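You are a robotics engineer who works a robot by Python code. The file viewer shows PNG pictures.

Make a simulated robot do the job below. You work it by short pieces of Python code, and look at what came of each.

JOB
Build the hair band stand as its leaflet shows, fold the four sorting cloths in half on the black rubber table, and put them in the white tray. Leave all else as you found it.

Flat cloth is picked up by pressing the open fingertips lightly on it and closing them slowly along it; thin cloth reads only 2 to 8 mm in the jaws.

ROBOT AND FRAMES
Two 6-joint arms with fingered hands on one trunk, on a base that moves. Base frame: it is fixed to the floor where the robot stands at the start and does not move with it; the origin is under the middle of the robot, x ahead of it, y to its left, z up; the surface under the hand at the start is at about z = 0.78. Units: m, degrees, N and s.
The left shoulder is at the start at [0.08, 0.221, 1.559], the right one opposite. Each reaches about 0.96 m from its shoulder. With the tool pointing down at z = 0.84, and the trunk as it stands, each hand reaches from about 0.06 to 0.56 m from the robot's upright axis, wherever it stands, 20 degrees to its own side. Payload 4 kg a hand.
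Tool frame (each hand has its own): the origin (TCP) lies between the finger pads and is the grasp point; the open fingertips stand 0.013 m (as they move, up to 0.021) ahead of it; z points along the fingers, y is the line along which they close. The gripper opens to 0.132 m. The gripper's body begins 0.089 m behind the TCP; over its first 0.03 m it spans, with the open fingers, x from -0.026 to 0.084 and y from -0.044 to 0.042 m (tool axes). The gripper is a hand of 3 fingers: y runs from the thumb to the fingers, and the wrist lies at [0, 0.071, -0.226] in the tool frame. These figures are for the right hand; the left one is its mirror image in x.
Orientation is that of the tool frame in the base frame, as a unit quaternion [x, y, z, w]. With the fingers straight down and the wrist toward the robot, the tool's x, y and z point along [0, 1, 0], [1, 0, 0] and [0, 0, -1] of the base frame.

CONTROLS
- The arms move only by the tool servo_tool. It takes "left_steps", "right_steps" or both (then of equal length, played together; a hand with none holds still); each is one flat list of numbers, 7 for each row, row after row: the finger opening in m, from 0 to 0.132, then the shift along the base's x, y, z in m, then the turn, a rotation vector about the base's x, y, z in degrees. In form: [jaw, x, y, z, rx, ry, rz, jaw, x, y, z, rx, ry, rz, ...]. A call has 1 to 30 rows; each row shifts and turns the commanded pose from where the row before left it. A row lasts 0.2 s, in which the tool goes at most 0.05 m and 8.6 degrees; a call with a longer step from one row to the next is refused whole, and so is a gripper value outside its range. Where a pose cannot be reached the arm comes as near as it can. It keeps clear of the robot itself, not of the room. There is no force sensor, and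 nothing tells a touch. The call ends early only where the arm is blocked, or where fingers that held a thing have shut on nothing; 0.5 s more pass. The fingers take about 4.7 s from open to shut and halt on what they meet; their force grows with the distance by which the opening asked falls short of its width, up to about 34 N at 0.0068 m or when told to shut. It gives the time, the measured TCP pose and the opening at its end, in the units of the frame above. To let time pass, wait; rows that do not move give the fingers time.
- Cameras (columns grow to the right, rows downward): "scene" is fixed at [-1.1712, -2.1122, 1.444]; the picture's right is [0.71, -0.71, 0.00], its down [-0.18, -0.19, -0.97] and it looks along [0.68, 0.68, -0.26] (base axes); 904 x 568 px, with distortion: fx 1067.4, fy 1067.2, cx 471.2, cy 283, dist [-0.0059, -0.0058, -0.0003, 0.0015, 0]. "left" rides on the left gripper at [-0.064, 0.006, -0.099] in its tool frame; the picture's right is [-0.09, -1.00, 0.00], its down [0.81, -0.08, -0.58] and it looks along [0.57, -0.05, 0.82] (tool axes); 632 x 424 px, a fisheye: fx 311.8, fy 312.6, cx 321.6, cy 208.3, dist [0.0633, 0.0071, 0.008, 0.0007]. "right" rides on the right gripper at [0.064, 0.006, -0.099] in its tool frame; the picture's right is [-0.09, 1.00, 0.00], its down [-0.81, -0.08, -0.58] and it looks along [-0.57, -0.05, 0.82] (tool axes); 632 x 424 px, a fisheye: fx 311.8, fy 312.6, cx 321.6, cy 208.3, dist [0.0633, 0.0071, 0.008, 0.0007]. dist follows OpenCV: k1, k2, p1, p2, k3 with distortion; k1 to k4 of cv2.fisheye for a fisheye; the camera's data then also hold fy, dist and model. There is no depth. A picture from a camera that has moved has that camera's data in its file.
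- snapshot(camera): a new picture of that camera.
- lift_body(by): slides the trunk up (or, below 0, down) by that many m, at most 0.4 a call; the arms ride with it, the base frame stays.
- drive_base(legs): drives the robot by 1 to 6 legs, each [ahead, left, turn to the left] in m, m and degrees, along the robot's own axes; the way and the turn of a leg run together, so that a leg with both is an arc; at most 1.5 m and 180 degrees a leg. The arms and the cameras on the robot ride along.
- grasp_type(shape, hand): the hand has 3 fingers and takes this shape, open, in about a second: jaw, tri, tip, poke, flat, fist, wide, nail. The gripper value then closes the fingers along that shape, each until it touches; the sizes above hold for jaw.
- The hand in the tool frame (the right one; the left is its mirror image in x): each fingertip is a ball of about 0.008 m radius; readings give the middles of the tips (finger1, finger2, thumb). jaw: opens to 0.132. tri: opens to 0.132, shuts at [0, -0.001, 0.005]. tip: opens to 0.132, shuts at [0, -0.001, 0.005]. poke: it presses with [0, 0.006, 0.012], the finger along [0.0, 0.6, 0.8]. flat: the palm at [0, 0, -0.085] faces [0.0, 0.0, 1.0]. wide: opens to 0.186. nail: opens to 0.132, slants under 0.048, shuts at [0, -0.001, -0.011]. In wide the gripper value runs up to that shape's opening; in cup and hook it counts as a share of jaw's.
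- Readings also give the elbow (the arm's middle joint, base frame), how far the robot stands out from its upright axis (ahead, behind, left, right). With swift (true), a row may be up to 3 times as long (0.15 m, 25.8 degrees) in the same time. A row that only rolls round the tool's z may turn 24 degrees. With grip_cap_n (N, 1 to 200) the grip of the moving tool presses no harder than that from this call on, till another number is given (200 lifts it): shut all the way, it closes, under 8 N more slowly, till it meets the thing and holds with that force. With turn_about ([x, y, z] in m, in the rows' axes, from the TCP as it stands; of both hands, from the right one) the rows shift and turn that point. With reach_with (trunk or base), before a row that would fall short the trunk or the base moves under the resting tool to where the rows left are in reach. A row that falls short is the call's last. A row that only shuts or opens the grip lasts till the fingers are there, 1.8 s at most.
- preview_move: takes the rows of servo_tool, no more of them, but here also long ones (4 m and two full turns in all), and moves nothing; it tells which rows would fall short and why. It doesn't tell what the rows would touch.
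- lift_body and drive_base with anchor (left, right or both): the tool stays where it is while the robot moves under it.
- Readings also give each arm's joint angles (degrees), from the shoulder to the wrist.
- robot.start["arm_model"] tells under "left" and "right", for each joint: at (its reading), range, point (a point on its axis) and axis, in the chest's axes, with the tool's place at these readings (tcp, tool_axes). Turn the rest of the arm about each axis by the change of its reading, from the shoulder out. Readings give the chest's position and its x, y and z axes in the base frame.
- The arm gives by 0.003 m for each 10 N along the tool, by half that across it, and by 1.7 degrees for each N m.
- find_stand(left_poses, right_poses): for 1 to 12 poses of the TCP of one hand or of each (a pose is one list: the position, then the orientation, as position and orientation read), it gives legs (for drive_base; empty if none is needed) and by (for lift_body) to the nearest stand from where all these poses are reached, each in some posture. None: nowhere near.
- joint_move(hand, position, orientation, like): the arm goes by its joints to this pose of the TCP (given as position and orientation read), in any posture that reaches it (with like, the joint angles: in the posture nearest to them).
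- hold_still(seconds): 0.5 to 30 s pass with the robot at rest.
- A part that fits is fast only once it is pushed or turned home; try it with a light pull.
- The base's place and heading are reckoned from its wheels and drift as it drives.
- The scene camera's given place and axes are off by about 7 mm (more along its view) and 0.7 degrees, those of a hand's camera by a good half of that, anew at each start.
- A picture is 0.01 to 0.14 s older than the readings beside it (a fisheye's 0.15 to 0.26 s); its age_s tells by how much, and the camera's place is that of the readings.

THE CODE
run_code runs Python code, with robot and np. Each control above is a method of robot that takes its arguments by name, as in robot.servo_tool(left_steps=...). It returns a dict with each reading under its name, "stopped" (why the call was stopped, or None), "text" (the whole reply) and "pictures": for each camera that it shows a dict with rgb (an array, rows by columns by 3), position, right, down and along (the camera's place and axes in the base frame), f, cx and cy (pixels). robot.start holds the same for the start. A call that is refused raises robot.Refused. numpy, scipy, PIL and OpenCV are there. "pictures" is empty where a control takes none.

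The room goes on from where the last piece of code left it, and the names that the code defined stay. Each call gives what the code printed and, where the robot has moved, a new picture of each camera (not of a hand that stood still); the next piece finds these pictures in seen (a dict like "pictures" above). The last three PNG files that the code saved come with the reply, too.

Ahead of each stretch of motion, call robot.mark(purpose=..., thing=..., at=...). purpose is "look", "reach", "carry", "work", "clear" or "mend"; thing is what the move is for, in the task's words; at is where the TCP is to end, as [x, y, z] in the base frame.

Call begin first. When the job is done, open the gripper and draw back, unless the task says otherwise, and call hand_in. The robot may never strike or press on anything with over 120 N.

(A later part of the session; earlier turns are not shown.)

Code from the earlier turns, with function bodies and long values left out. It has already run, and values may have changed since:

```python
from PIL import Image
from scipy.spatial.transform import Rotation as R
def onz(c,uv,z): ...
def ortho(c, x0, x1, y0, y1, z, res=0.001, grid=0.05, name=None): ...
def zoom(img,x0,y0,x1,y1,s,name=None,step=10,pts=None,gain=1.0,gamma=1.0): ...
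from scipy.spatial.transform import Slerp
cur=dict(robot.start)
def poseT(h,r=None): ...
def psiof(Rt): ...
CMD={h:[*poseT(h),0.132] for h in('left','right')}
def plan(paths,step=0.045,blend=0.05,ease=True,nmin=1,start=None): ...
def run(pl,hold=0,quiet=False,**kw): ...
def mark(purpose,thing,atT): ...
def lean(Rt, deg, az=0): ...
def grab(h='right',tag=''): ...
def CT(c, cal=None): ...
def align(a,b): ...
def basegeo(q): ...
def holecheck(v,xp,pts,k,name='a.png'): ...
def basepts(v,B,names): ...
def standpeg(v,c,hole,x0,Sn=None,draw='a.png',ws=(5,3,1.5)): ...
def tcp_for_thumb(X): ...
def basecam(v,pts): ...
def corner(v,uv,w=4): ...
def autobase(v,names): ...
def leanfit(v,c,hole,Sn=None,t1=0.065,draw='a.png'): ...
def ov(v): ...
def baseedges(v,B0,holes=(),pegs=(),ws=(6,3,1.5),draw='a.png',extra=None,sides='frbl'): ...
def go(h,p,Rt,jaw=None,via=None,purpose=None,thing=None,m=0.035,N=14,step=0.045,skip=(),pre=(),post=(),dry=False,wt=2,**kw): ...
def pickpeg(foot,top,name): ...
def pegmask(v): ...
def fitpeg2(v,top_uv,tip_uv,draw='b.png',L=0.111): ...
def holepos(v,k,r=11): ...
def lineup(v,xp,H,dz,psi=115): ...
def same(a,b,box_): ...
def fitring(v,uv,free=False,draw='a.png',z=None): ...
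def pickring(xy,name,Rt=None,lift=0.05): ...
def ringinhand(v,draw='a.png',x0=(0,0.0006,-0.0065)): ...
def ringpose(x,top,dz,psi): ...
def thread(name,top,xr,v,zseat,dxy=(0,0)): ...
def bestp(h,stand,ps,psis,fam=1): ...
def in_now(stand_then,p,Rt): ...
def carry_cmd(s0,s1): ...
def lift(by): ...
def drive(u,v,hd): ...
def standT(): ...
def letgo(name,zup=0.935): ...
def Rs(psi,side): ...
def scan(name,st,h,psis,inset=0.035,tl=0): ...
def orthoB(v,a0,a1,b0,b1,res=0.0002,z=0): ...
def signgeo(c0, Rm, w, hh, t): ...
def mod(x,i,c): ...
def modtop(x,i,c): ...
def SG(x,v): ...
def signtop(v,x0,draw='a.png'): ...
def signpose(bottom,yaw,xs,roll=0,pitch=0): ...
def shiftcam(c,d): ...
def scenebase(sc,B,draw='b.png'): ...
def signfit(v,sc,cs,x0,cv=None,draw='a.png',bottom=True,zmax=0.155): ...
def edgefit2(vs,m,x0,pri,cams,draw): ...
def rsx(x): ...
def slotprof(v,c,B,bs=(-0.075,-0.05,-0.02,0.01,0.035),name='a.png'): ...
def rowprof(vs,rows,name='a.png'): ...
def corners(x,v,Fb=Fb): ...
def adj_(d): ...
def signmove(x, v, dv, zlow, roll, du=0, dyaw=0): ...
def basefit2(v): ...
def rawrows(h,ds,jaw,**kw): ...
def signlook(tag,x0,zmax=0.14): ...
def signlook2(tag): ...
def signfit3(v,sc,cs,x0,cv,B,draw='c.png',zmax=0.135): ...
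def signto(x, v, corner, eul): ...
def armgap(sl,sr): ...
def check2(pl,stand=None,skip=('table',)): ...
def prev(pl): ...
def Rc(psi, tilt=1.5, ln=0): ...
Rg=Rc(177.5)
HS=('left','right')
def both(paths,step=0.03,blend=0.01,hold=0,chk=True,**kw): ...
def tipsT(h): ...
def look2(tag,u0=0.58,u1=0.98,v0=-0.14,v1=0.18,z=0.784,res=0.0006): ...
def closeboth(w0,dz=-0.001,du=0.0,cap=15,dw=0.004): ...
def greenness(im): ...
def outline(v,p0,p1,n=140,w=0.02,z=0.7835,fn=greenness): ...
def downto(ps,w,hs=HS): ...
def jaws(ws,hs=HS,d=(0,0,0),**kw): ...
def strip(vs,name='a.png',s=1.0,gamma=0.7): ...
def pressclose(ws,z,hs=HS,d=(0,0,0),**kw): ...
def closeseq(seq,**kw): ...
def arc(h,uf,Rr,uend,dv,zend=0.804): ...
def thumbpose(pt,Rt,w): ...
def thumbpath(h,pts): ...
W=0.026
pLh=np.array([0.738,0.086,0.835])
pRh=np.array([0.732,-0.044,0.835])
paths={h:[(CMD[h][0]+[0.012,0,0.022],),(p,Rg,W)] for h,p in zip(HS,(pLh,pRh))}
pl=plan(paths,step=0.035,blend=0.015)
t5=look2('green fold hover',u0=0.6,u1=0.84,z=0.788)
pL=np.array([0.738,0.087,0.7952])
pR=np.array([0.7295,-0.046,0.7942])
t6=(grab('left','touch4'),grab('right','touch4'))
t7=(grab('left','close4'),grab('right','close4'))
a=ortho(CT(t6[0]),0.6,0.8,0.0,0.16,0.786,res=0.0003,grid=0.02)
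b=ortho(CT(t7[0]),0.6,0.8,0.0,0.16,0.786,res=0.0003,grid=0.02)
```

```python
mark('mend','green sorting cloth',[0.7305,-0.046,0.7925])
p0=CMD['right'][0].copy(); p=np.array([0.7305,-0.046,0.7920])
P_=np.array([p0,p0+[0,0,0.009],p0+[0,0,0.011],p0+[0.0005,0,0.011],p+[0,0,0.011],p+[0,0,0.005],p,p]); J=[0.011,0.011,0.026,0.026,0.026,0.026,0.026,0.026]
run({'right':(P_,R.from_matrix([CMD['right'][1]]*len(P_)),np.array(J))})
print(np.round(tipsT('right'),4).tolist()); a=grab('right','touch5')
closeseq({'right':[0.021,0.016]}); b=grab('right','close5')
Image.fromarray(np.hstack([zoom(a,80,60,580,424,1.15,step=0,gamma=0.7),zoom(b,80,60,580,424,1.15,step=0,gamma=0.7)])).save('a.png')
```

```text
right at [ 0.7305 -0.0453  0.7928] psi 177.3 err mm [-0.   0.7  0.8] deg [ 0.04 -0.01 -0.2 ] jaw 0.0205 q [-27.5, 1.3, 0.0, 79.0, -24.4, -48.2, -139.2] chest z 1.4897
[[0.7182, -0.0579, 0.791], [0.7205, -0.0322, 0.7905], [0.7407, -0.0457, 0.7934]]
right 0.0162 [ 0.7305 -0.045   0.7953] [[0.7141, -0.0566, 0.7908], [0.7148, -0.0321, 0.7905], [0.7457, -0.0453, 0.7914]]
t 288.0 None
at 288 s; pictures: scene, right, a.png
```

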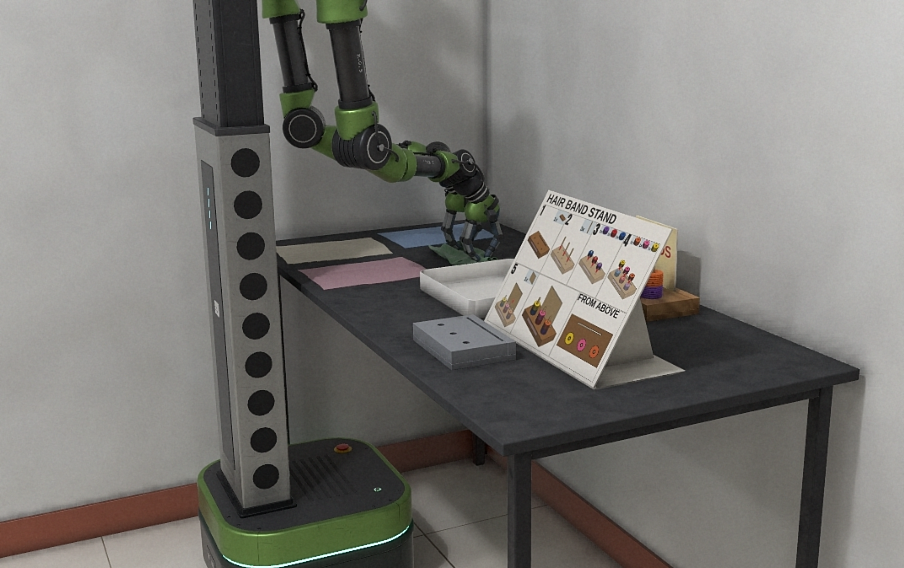

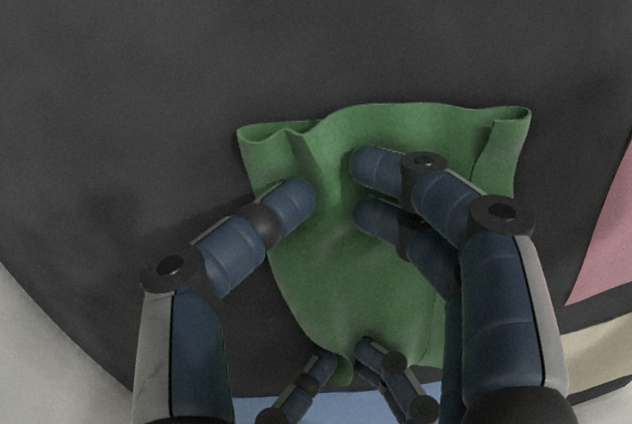

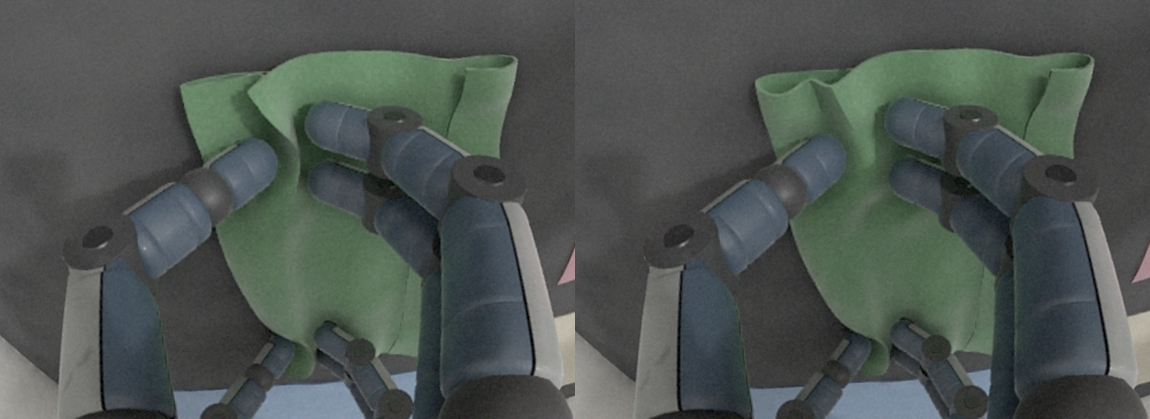

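```python
print(cur['left_gripper_width'],np.round(tipsT('left'),4).tolist(),poseT('left')[0]-CMD['left'][0])
mark('work','green sorting cloth',CMD['right'][0])
rows={'left':(np.array([CMD['left'][0]]+[CMD['left'][0]-[0,0,0.0015]]*4),R.from_matrix([CMD['left'][1]]*5),np.array([0.011,0,0,0,0])),'right':(np.array([CMD['right'][0]]*5),R.from_matrix([CMD['right'][1]]*5),np.array([0.016,0,0,0,0]))}
run(rows)
for h in HS: print(h,np.round(tipsT(h),4).tolist())
t7=(grab('left','close6'),grab('right','close6')); strip([t7],s=1.15)
```

```text
0.0102 [[0.7234, 0.0997, 0.7904], [0.7225, 0.0759, 0.7908], [0.7516, 0.0868, 0.7922]] [-0.001   0.0004  0.0009]
left at [0.7384 0.087  0.7964] psi 177.3 err mm [ 0.4 -0.   2.7] deg [ 0.07 -0.17 -0.2 ] jaw 0.0 q [-21.6, -0.3, 0.0, 81.3, -17.1, -45.3, -152.5] chest z 1.4898
right at [ 0.7302 -0.0447  0.7958] psi 177.3 err mm [-0.3  1.3  3.8] deg [ 0.23 -0.15 -0.21] jaw 0.0 q [-27.5, 1.3, 0.0, 79.5, -24.2, -48.5, -139.4] chest z 1.4898
left [[0.7297, 0.0995, 0.7903], [0.7286, 0.0756, 0.7906], [0.745, 0.0866, 0.7914]]
right [[0.7265, -0.056, 0.7909], [0.7266, -0.0325, 0.79], [0.7409, -0.0444, 0.7918]]
at 290 s; pictures: scene, right, left, a.png
```

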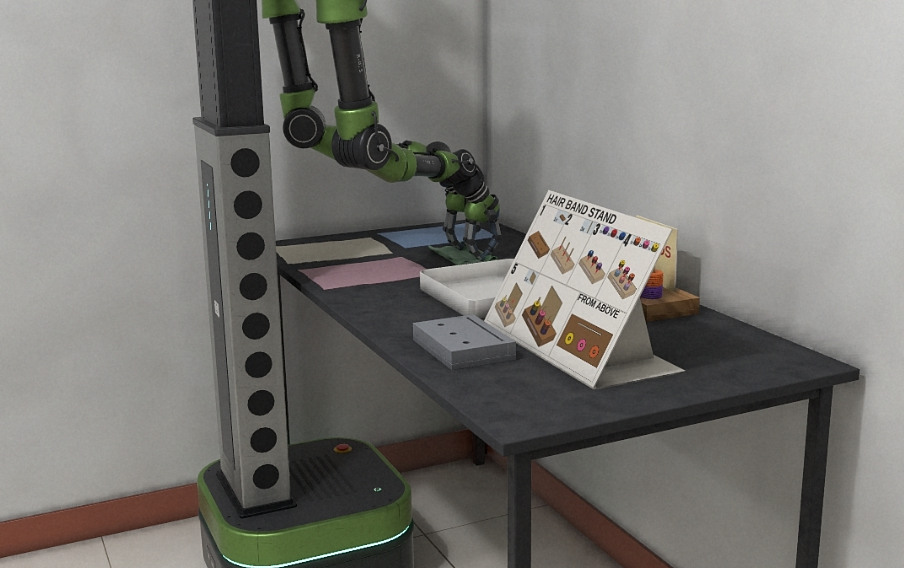

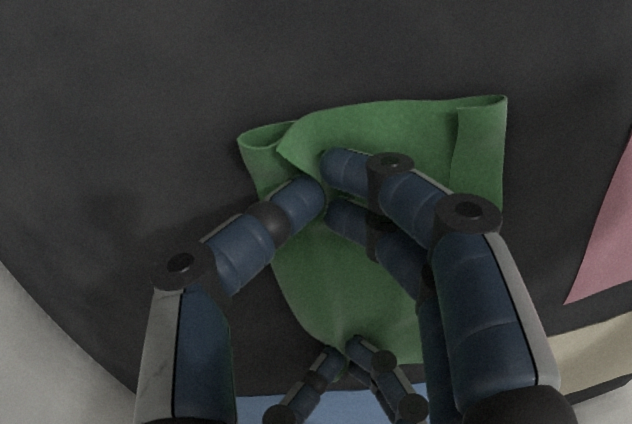

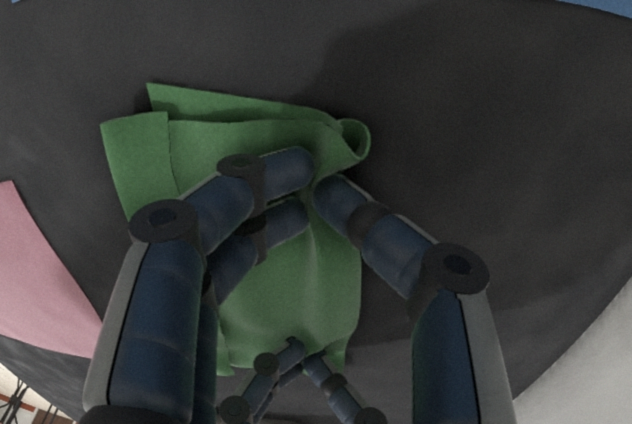

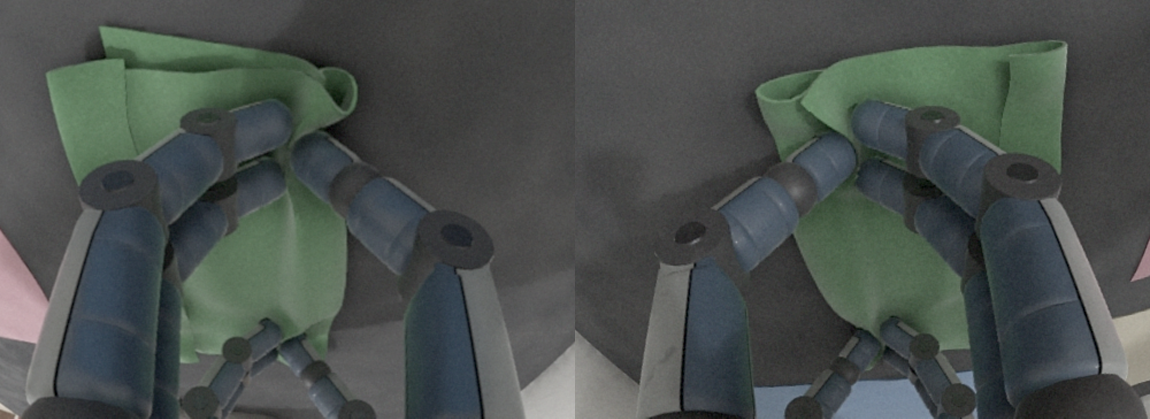

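```python
mark('mend','green sorting cloth',CMD['right'][0]+[0,0,0.035])
dz=[0,0,0,0,0.002,0.006,0.012,0.02,0.028,0.035,0.035]
run({h:(CMD[h][0]+np.outer(dz,[0,0,1]),R.from_matrix([CMD[h][1]]*len(dz)),np.zeros(len(dz))) for h in HS})
for h in HS: print(h,np.round(tipsT(h),4).tolist())
t8=(grab('left','lift6'),grab('right','lift6')); strip([t8],s=1.15)
```

```text
left at [0.7374 0.0872 0.829 ] psi 177.3 err mm [-0.6  0.2  0.3] deg [ 0.14 -0.08 -0.2 ] jaw 0.0 q [-21.7, -1.7, 0.0, 88.5, -15.8, -50.9, -154.5] chest z 1.4897
right at [ 0.7306 -0.0448  0.828 ] psi 177.3 err mm [0.1 1.2 1. ] deg [ 0.04 -0.01 -0.2 ] jaw 0.0 q [-27.6, 0.1, 0.0, 86.4, -22.5, -53.9, -142.2] chest z 1.4897
left [[0.7286, 0.1006, 0.8237], [0.7275, 0.0758, 0.8232], [0.744, 0.0868, 0.824]]
right [[0.7266, -0.0563, 0.8226], [0.7289, -0.0332, 0.8237], [0.7401, -0.0449, 0.8239]]
at 292 s; pictures: scene, right, left, a.png
```

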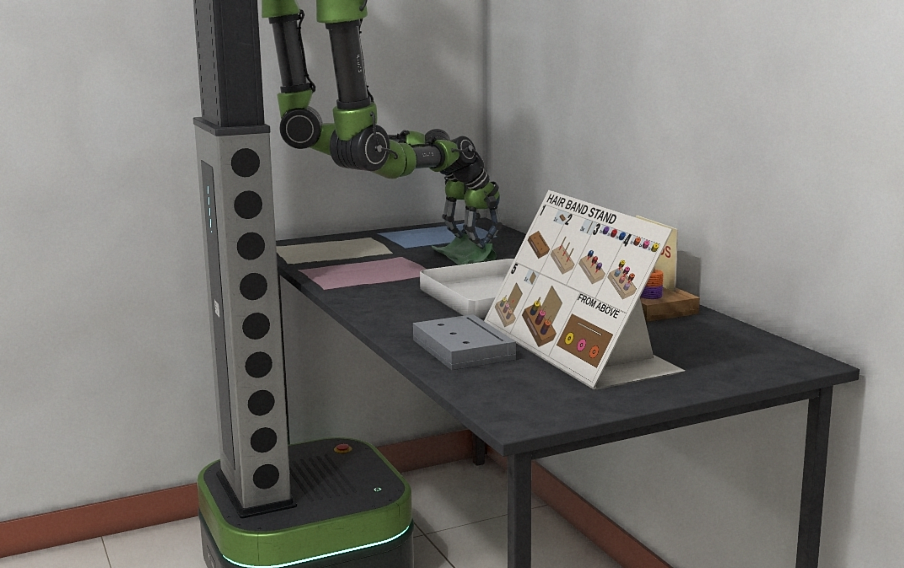

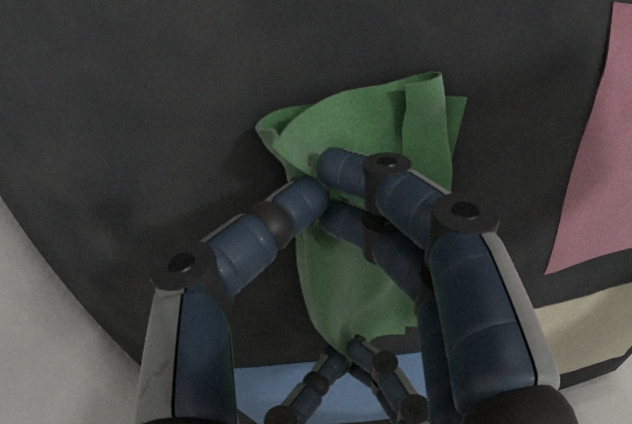

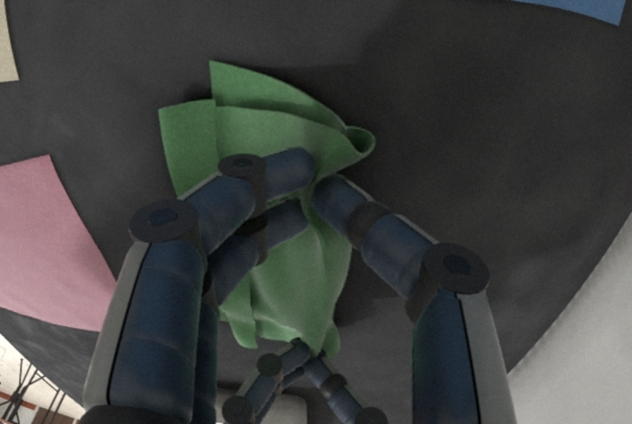

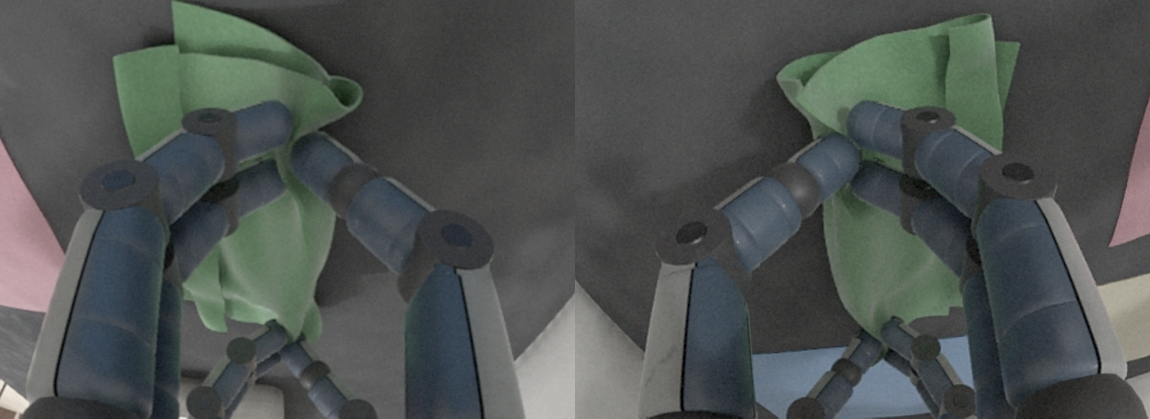

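```python
paths={h:[(CMD[h][0]+[-0.015,0,0.07],),(CMD[h][0]+[-0.02,0,0.145],)] for h in HS}
pl=plan(paths,step=0.025,blend=0.02); check2(pl); assert prev(pl)
mark('mend','green sorting cloth',pl['right'][0][-1]); run(pl,hold=2)
t9=(grab('left','hang'),grab('right','hang')); strip([t9],s=1.15)
s1=grab('scene','hang'); zoom(s1,410,140,530,280,6,'b.png',step=20,gamma=0.7)
```

```text
left 8 rows; col 0.095@5 joint 12.090@8 sing 51.129@0 | max dq 5.0 end [-23.  -3.   0. 114. -13. -75. 160.]
right 8 rows; col 0.098@5 joint 21.370@8 sing 53.852@0 | max dq 5.0 end [-29.  -2.   0. 113. -19. -77. 151.]
arm gap 0.039@4
left at [0.7179 0.0874 0.9744] psi 177.3 err mm [-0.1  0.4  0.7] deg [ 0.14 -0.08 -0.2 ] jaw 0.0 q [-22.9, -3.5, 0.0, 114.8, -13.3, -74.9, -160.1] chest z 1.4897
right at [ 0.7107 -0.0449  0.9732] psi 177.4 err mm [0.2 1.1 1.2] deg [ 0.14 -0.08 -0.11] jaw 0.0 q [-29.0, -1.7, 0.0, 112.8, -19.3, -77.3, -150.3] chest z 1.4897
at 295 s; pictures: scene, right, left, a.png, b.png
```

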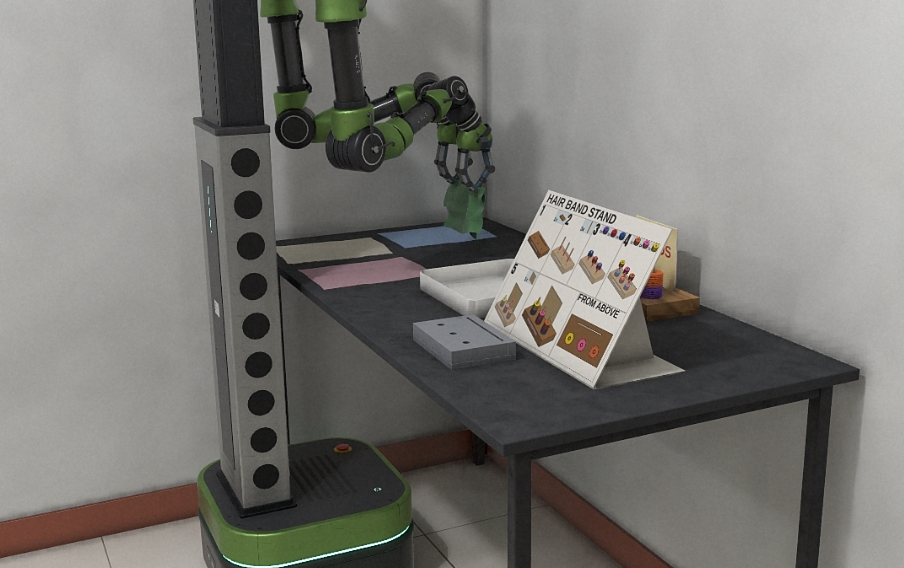

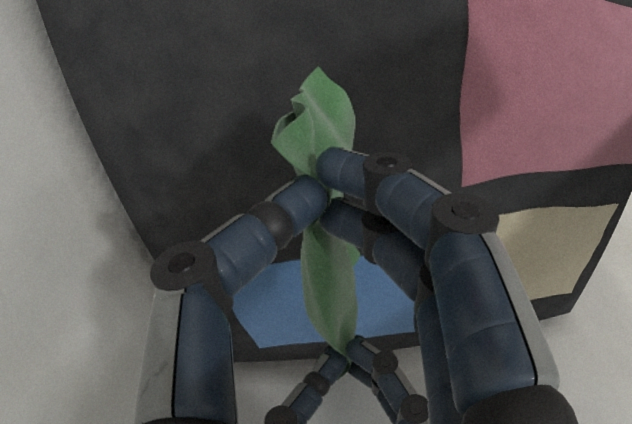

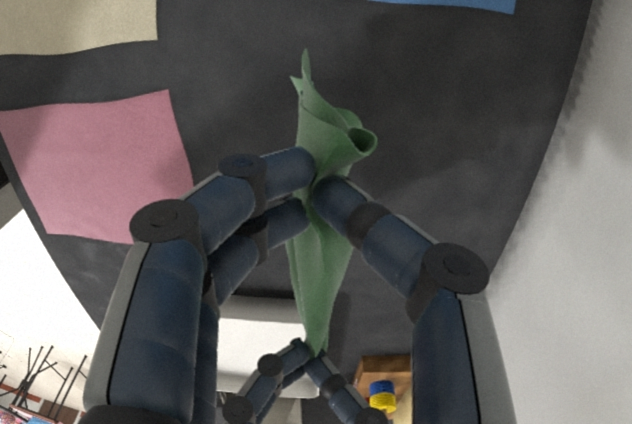

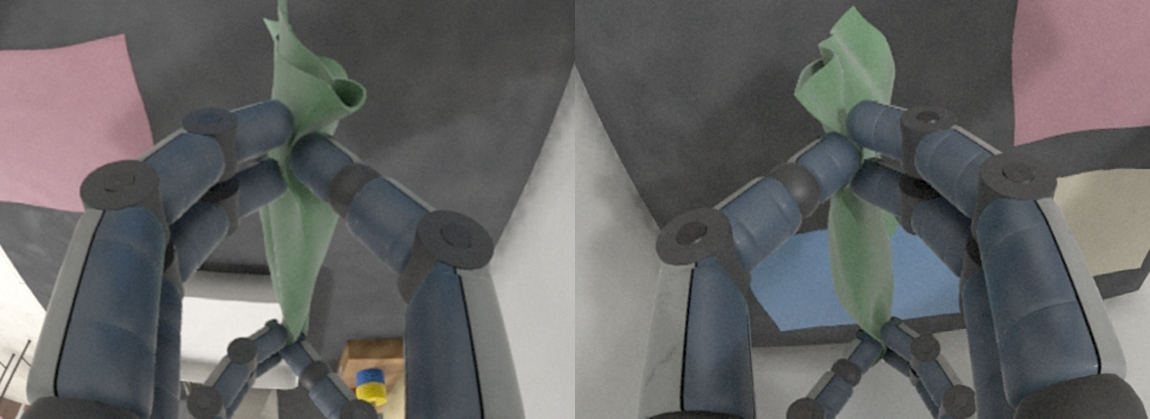

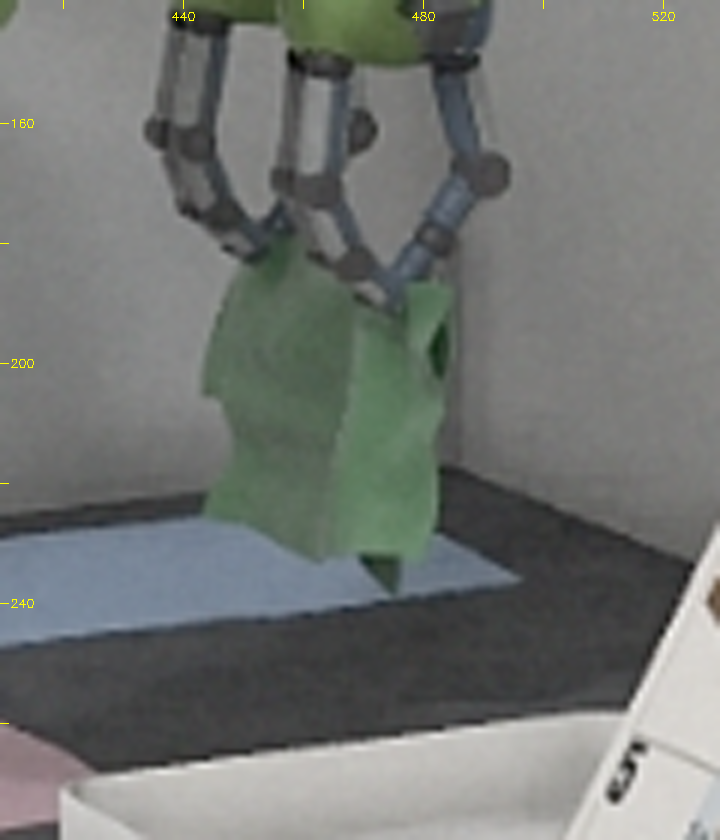

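```python
print(cur['t'], poseT('left')[0], poseT('right')[0])
def laypath(h,u_touch,z_touch,u_end,z_end,dv=0):
    p0=CMD[h][0]; v=p0[1]+dv; s=np.sign(u_end-u_touch)
    return [([u_touch-s*0.012,v,z_touch+0.022],),([u_touch,v,z_touch],),([u_end-s*0.012,v,z_end+0.006],),([u_end,v,z_end],)]
paths={'left':laypath('left',0.805,0.922,0.675,0.803),'right':laypath('right',0.799,0.922,0.669,0.802)}
pl=plan(paths,step=0.017,blend=0.012); check2(pl); assert prev(pl)
mark('mend','green sorting cloth',pl['right'][0][-1]); run(pl)
ta=look2('green relaid',u0=0.6,u1=0.9,z=0.785); strip([ta],s=1.15,name='b.png')
```

```text
294.1 [0.7179 0.0874 0.9744] [ 0.7107 -0.0449  0.9732]
left 20 rows; col 0.078@20 joint 8.854@7 sing 48.335@20 | max dq 4.0 end [-26.  -9.   0.  92. -20. -48. 147.]
right 20 rows; col 0.083@20 joint 18.133@7 sing 52.249@20 | max dq 4.0 end [-32.  -7.   0.  90. -26. -52. 135.]
arm gap 0.039@9
left at [0.674  0.0872 0.8034] psi 177.4 err mm [-1.   0.2  0.4] deg [ 0.14 -0.08 -0.11] jaw 0.0 q [-26.1, -9.6, 0.0, 92.1, -20.1, -48.1, -147.2] chest z 1.4897
right at [ 0.669  -0.0449  0.8034] psi 177.3 err mm [0.  1.1 1.4] deg [-0.02 -0.1  -0.2 ] jaw 0.0 q [-32.5, -7.3, 0.0, 89.9, -26.6, -52.3, -134.6] chest z 1.4897
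at 300 s; pictures: scene, right, left, a.png, b.png
```

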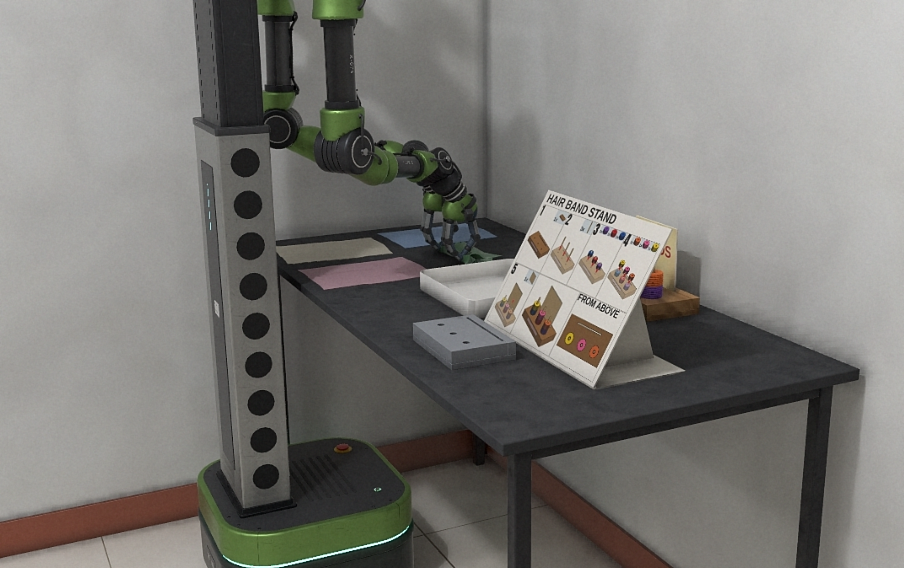

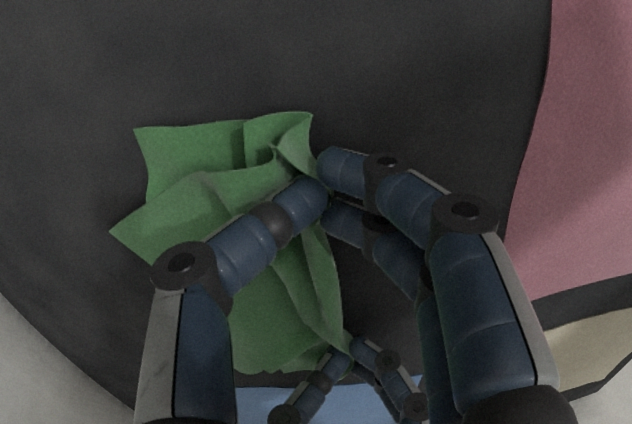

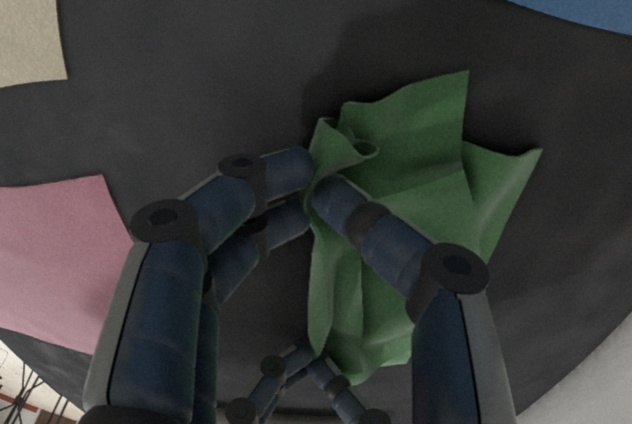

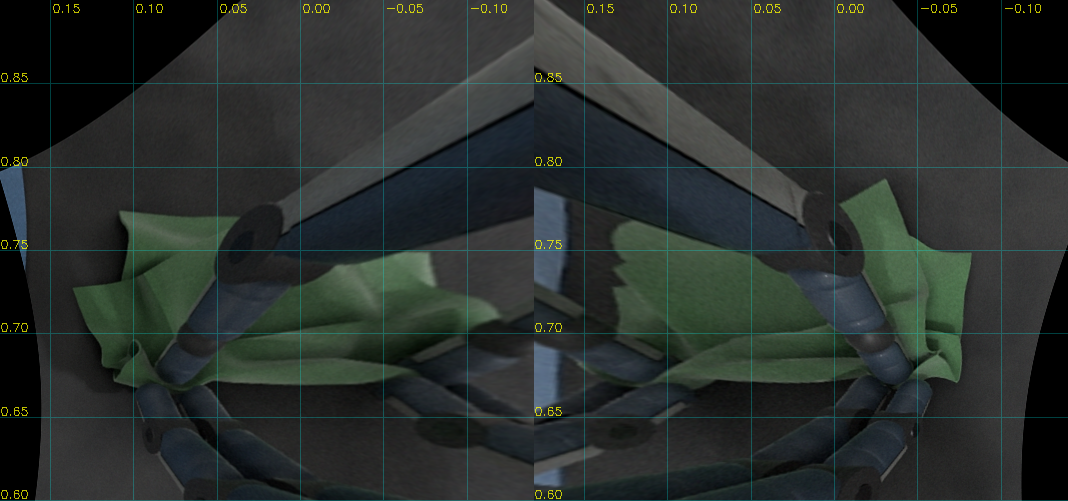

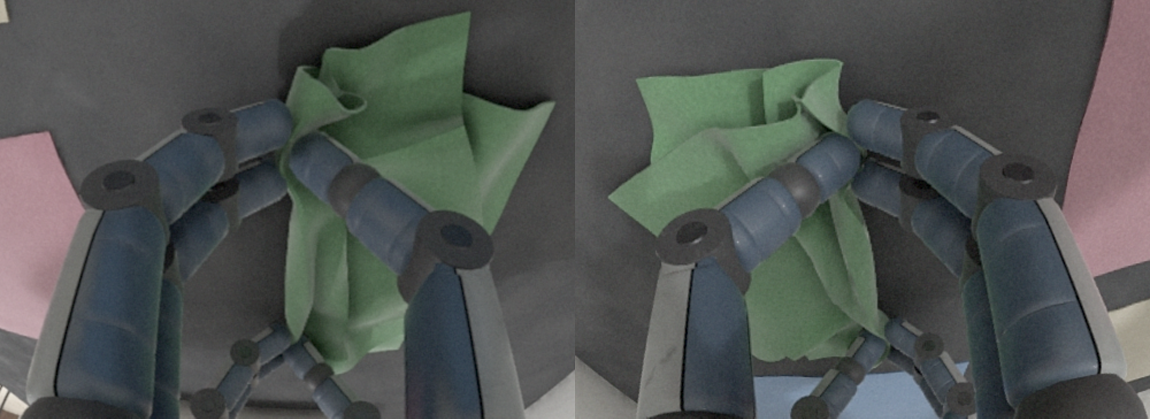

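```python
def release(hs=HS,lead='fingers',w=0.03,tilt=10,n=5):
    # open with the trailing tip standing still and the leading tips moving on and up
    pl={}
    for h in hs:
        p0,R0_,_=CMD[h]; az=psiof(R0_)-180; ws=np.r_[0,np.linspace(0.008,w,n),w]; ang=np.r_[0,np.linspace(tilt/n,tilt,n),tilt]
        sg=-1 if lead=='fingers' else 1; pt=p0+R0_@[0,sg*0.008,0.004]
        Rs_=[lean(R0_,sg*a,az) for a in ang]; P_=np.array([p0]+[pt-Rt@[0,sg*(x/2+0.009),0.004] for Rt,x in zip(Rs_[1:],ws[1:])]); pl[h]=(P_,R.from_matrix(Rs_),ws)
    return pl
mark('mend','green sorting cloth',CMD['right'][0]+[-0.035,0.012,0])
run(plan({h:[(CMD[h][0]+[-0.035,0.012,0.001],)] for h in HS},step=0.012))
pl=release(w=0.027,tilt=8); check2(pl); run(pl)
tb=(grab('left','green rel2'),grab('right','green rel2'))
pLh=np.array([0.738,0.085,0.845]); pRh=np.array([0.722,-0.06,0.845])
paths={h:[(CMD[h][0]+[0.0,0,0.03],),(p,Rg,0.027)] for h,p in zip(HS,(pLh,pRh))}
pl=plan(paths,step=0.03,blend=0.012); check2(pl); run(pl,hold=1)
tc_=look2('green corners',u0=0.58,u1=0.84,z=0.784); strip([tc_],s=1.15,name='b.png')
```

```text
left at [0.6394 0.099  0.804 ] psi 177.3 err mm [-0.6  0.   0. ] deg [ 0.14 -0.08 -0.2 ] jaw 0.0 q [-27.2, -15.0, 0.0, 96.9, -21.0, -47.9, -145.6] chest z 1.4897
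right at [ 0.6339 -0.0333  0.8042] psi 177.3 err mm [-0.1  0.7  1.2] deg [-0.02 -0.1  -0.2 ] jaw 0.0 q [-37.9, -10.7, 0.0, 93.2, -29.4, -54.8, -128.7] chest z 1.4897
left 6 rows; col 0.070@1 joint 20.202@5 sing 48.199@0 | max dq 2.0 end [-25. -13.   0.  97. -14. -57. 152.]
right 6 rows; col 0.080@1 joint 35.782@5 sing 54.671@0 | max dq 2.0 end [-35.  -9.   0.  93. -20. -61. 136.]
arm gap 0.039@0
left at [0.6259 0.1    0.8074] psi 177.3 err mm [-0.4  0.5 -0.1] deg [-0.05 -0.17 -0.2 ] jaw 0.0274 q [-25.3, -13.0, 0.0, 96.9, -13.9, -56.0, -151.9] chest z 1.4897
right at [ 0.6209 -0.0328  0.8074] psi 177.4 err mm [0.5 0.6 0.9] deg [ 0.14 -0.31 -0.12] jaw 0.0269 q [-35.7, -9.0, 0.0, 93.3, -21.0, -60.7, -135.6] chest z 1.4897
left 7 rows; col 0.071@1 joint 16.875@7 sing 53.851@7 | max dq 3.0 end [-22.  -2.   0.  91. -15. -54. 155.]
right 7 rows; col 0.080@2 joint 26.253@7 sing 56.380@7 | max dq 3.0 end [-26.  -2.   0.  92. -20. -56. 146.]
arm gap 0.039@0
left at [0.7375 0.085  0.8451] psi 177.3 err mm [-0.5 -0.   0.1] deg [-0.02 -0.1  -0.2 ] jaw 0.0276 q [-21.9, -2.0, 0.0, 91.6, -15.3, -53.5, -155.2] chest z 1.4897
right at [ 0.7217 -0.0599  0.846 ] psi 177.4 err mm [-0.3  0.1  1. ] deg [ 0.05 -0.01 -0.11] jaw 0.0272 q [-26.1, -2.6, 0.0, 92.4, -20.8, -56.4, -145.4] chest z 1.4897
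at 305 s; pictures: scene, right, left, a.png, b.png
```

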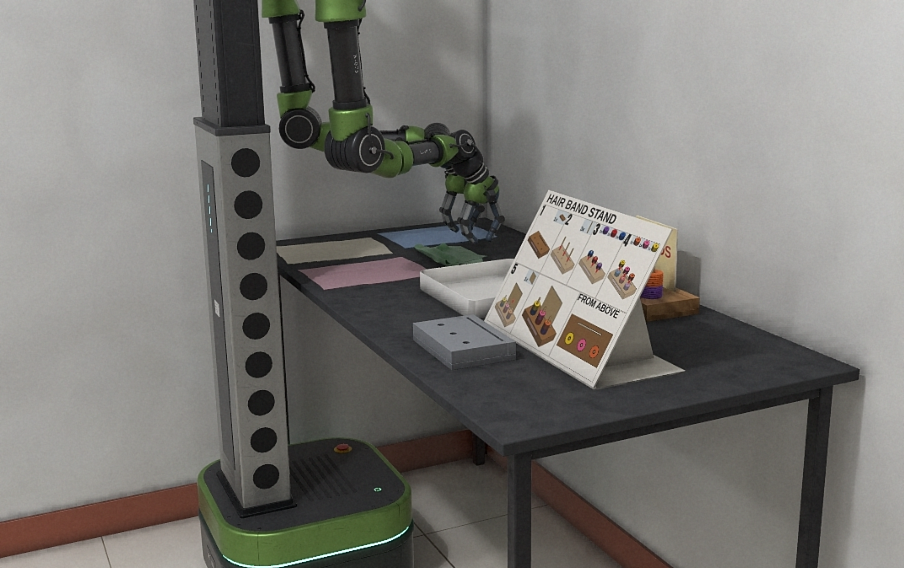

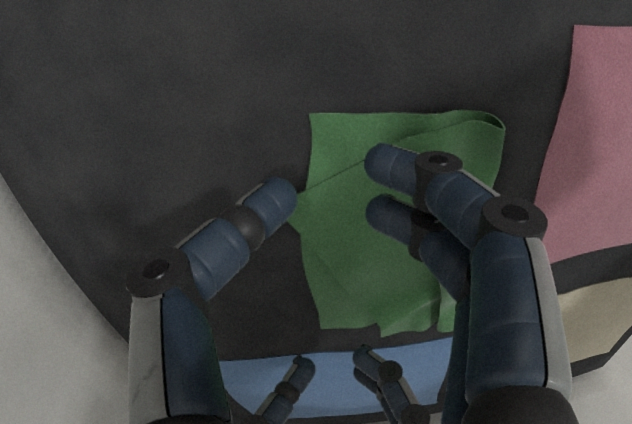

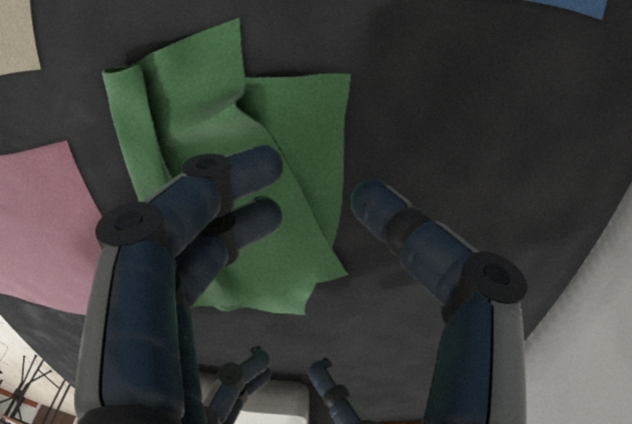

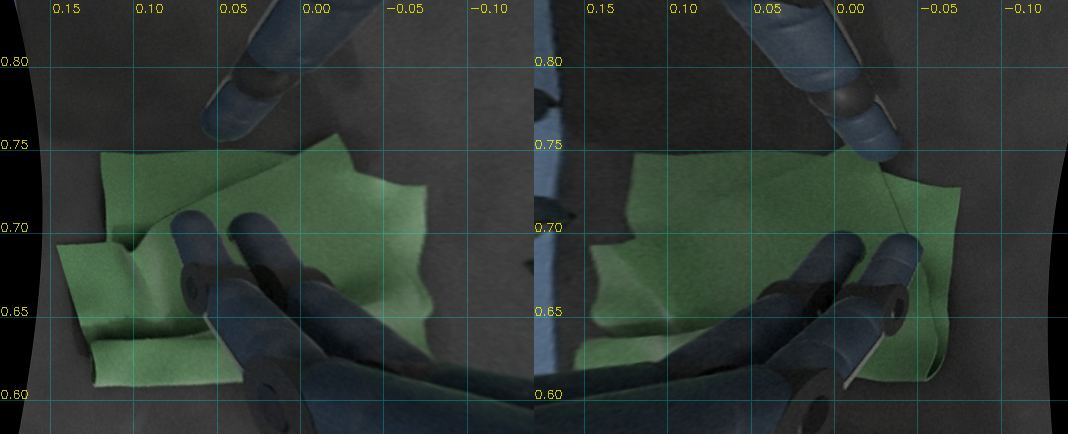

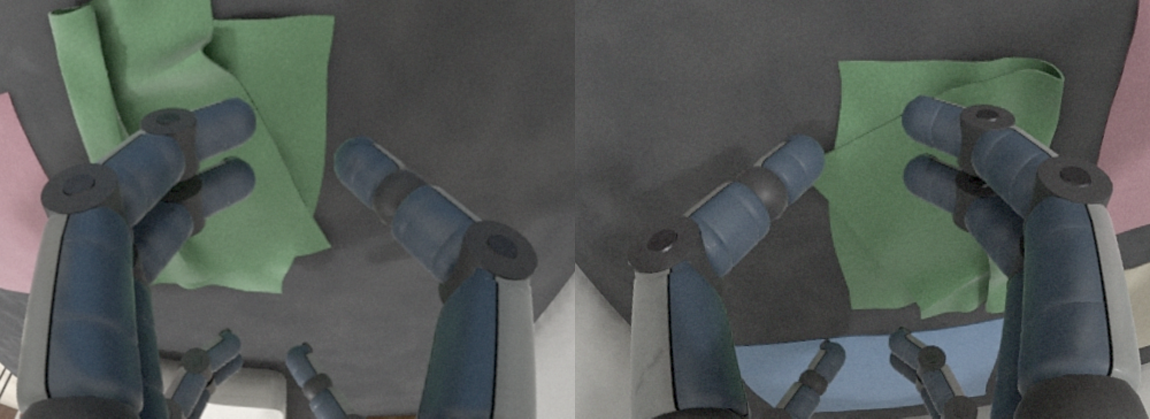

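```python
pL=np.array([0.7230,0.100,0.7925]); pR=np.array([0.7030,-0.0625,0.7918])
mark('mend','green sorting cloth',pR); downto((pL,pR),0.027)
td=(grab('left','touch7'),grab('right','touch7'))
r=closeseq({h:[0.022,0.018,0.014] for h in HS})
te=(grab('left','close7'),grab('right','close7')); strip([td,te],s=1.15)
```

```text
left at [0.7237 0.1002 0.7955] psi 177.3 err mm [0.7 0.2 3. ] deg [ 0.02 -0.42 -0.2 ] jaw 0.0265 q [-20.5, -3.4, 0.0, 84.4, -16.3, -44.7, -153.9] chest z 1.4898
right at [ 0.7036 -0.0618  0.7952] psi 177.3 err mm [0.6 0.7 3.4] deg [-0.   -0.26 -0.2 ] jaw 0.0278 q [-27.1, -3.7, 0.0, 84.7, -24.2, -48.6, -139.9] chest z 1.4898
left [[0.703, 0.1138, 0.7909], [0.7015, 0.0893, 0.7911], [0.7445, 0.0995, 0.7908]]
right [[0.6801, -0.0728, 0.7908], [0.6829, -0.0489, 0.791], [0.7257, -0.0627, 0.79]]
left 0.0154 [0.7228 0.0999 0.7958] [[0.7068, 0.113, 0.7907], [0.7066, 0.0889, 0.7902], [0.7394, 0.0995, 0.7915]]
right 0.0158 [ 0.7031 -0.0615  0.796 ] [[0.6874, -0.0734, 0.791], [0.6863, -0.0483, 0.7903], [0.7218, -0.0618, 0.7912]]
t 309.0 stopped in row 3 (left hand): the held thing left the tool; the commanded pose is now the measured one
at 309 s; pictures: scene, right, left, a.png
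```

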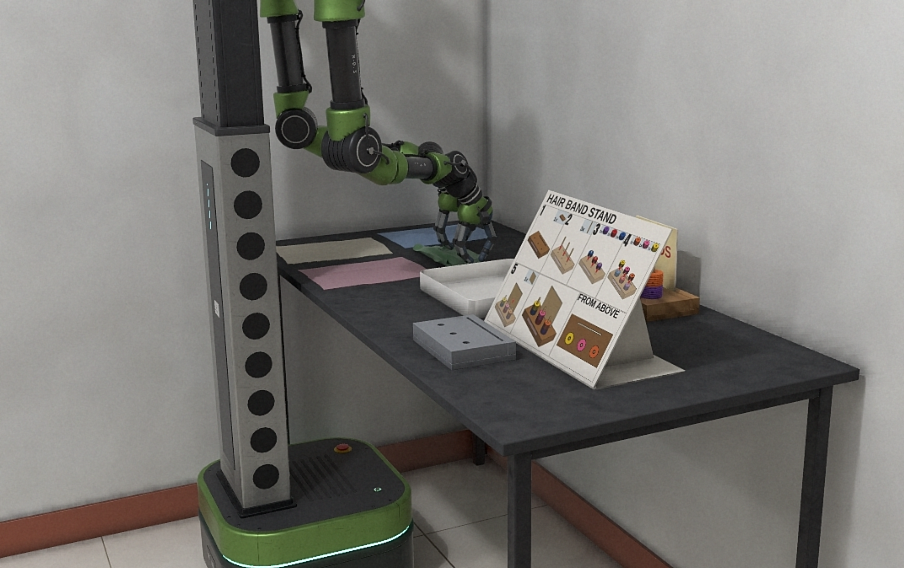

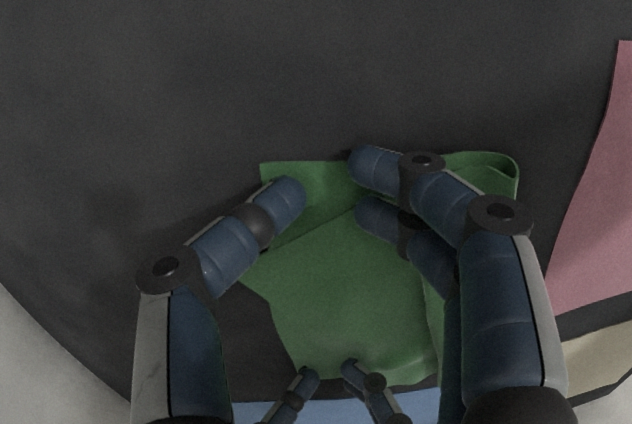

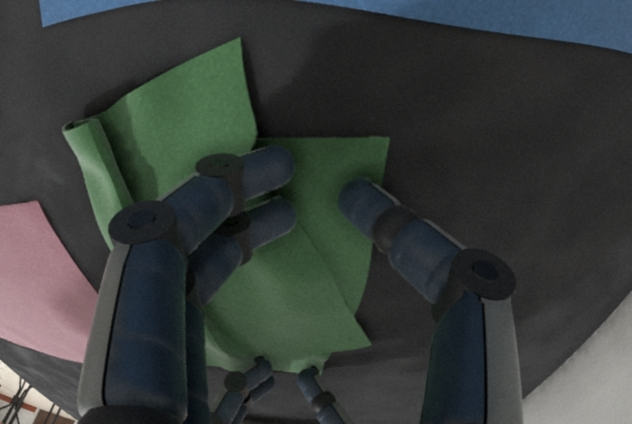

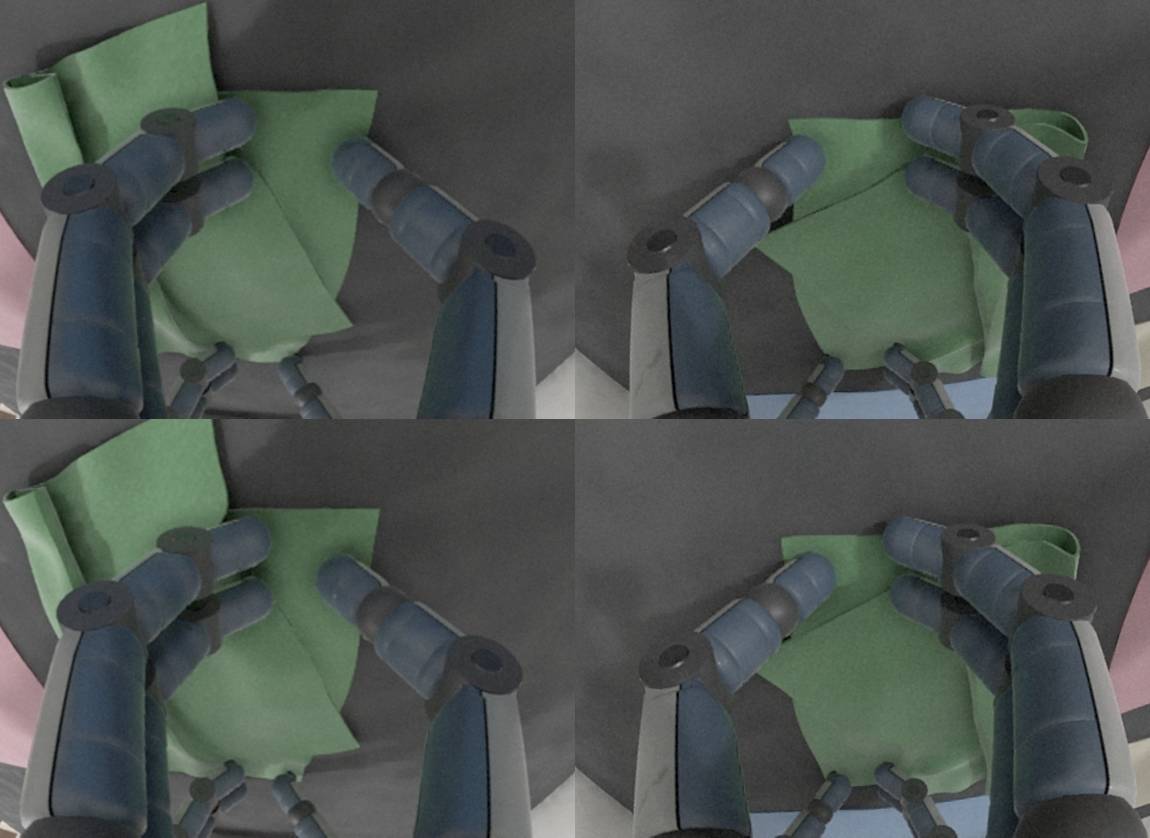

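```python
print(onz(CT(te[0]),np.array([(388.5,137),(385,175),(381,235)]),0.7835),onz(CT(te[1]),np.array([(261,163),(262,185)]),0.7835))
def tiprel(h,w,n=1):
    return np.array([0,-(w/2+0.009),0.0041]),np.array([0,w/2+0.008,0.0058])
Rg4=Rc(177.5,tilt=4.5)
for w in (0.027,0.015,0.0): a,b=tiprel('left',w); print(w,'thumb-finger dz mm',((Rg4@a)[2]-(Rg4@b)[2])*1000)
def pinchpose(thumb_uv,Rt,w,zc):
    # TCP for the thumb ball over thumb_uv, with the mean tip-centre height zc
    a,b=tiprel(0,w); p=np.r_[thumb_uv,0]-Rt@a; p[2]=zc-((Rt@a)[2]+(Rt@b)[2])/2; return p
pL=pinchpose((0.7465,0.099),Rg4,0.028,0.7885); pR=pinchpose((0.7275,-0.0625),Rg4,0.028,0.7877); print(pL,pR)
rows={}
for h,p in zip(HS,(pL,pR)):
    p0,R0_,w0=CMD[h]; up=np.r_[p[:2],p[2]+0.016]
    P_=np.array([p0,p0+[0,0,0.008],p0+[0,0,0.013],(p0+[0,0,0.013]+up)/2,up,up,up,p+[0,0,0.009],p+[0,0,0.004],p,p]); rq=Slerp([0,1],R.from_matrix([R0_,Rg4]))([0,0,0,0.5]+[1]*7)
    rows[h]=(P_,rq,np.array([w0,w0,w0]+[0.028]*8))
mark('mend','green sorting cloth',pR); run(rows)
for h in HS: print(h,np.round(tipsT(h),4).tolist())
td=(grab('left','touch8'),grab('right','touch8'))
r=closeseq({h:[0.023,0.018] for h in HS})
te=(grab('left','close8'),grab('right','close8')); strip([td,te],s=1.15)
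```

```text
[[0.7475 0.1207 0.7835]
 [0.7486 0.104  0.7835]
 [0.7519 0.0724 0.7835]] [[ 0.7284 -0.0748  0.7835]
 [ 0.7304 -0.0646  0.7835]]
0.027 thumb-finger dz mm -1.757440744678861
0.015 thumb-finger dz mm -0.8159315959447213
0.0 thumb-finger dz mm 0.3609548399729524
[0.7239 0.1    0.7935] [ 0.7049 -0.0615  0.7927]
left at [0.7253 0.1001 0.7961] psi 177.5 err mm [1.4 0.1 2.6] deg [ 0.14 -0.6  -0.05] jaw 0.028 q [-19.9, -1.6, 0.0, 83.1, -14.2, -47.6, -155.8] chest z 1.4899
right at [ 0.7067 -0.0615  0.7956] psi 177.3 err mm [1.8 0.  2.9] deg [ 0.13 -0.6  -0.21] jaw 0.029 q [-26.0, -1.9, 0.0, 83.3, -21.0, -50.7, -142.8] chest z 1.4899
left [[0.7035, 0.1133, 0.7928], [0.702, 0.0899, 0.7922], [0.7461, 0.0993, 0.7919]]
right [[0.6844, -0.0727, 0.7922], [0.6857, -0.0486, 0.7917], [0.7279, -0.0628, 0.7908]]
left 0.0172 [0.7219 0.1001 0.7943] [[0.7058, 0.1133, 0.7902], [0.7051, 0.0897, 0.7908], [0.7348, 0.0995, 0.7914]]
right 0.0131 [ 0.7047 -0.0611  0.7936] [[0.6927, -0.0727, 0.7906], [0.6939, -0.0484, 0.7903], [0.7152, -0.0614, 0.7909]]
t 313.5 None
at 314 s; pictures: scene, right, left, a.png
```

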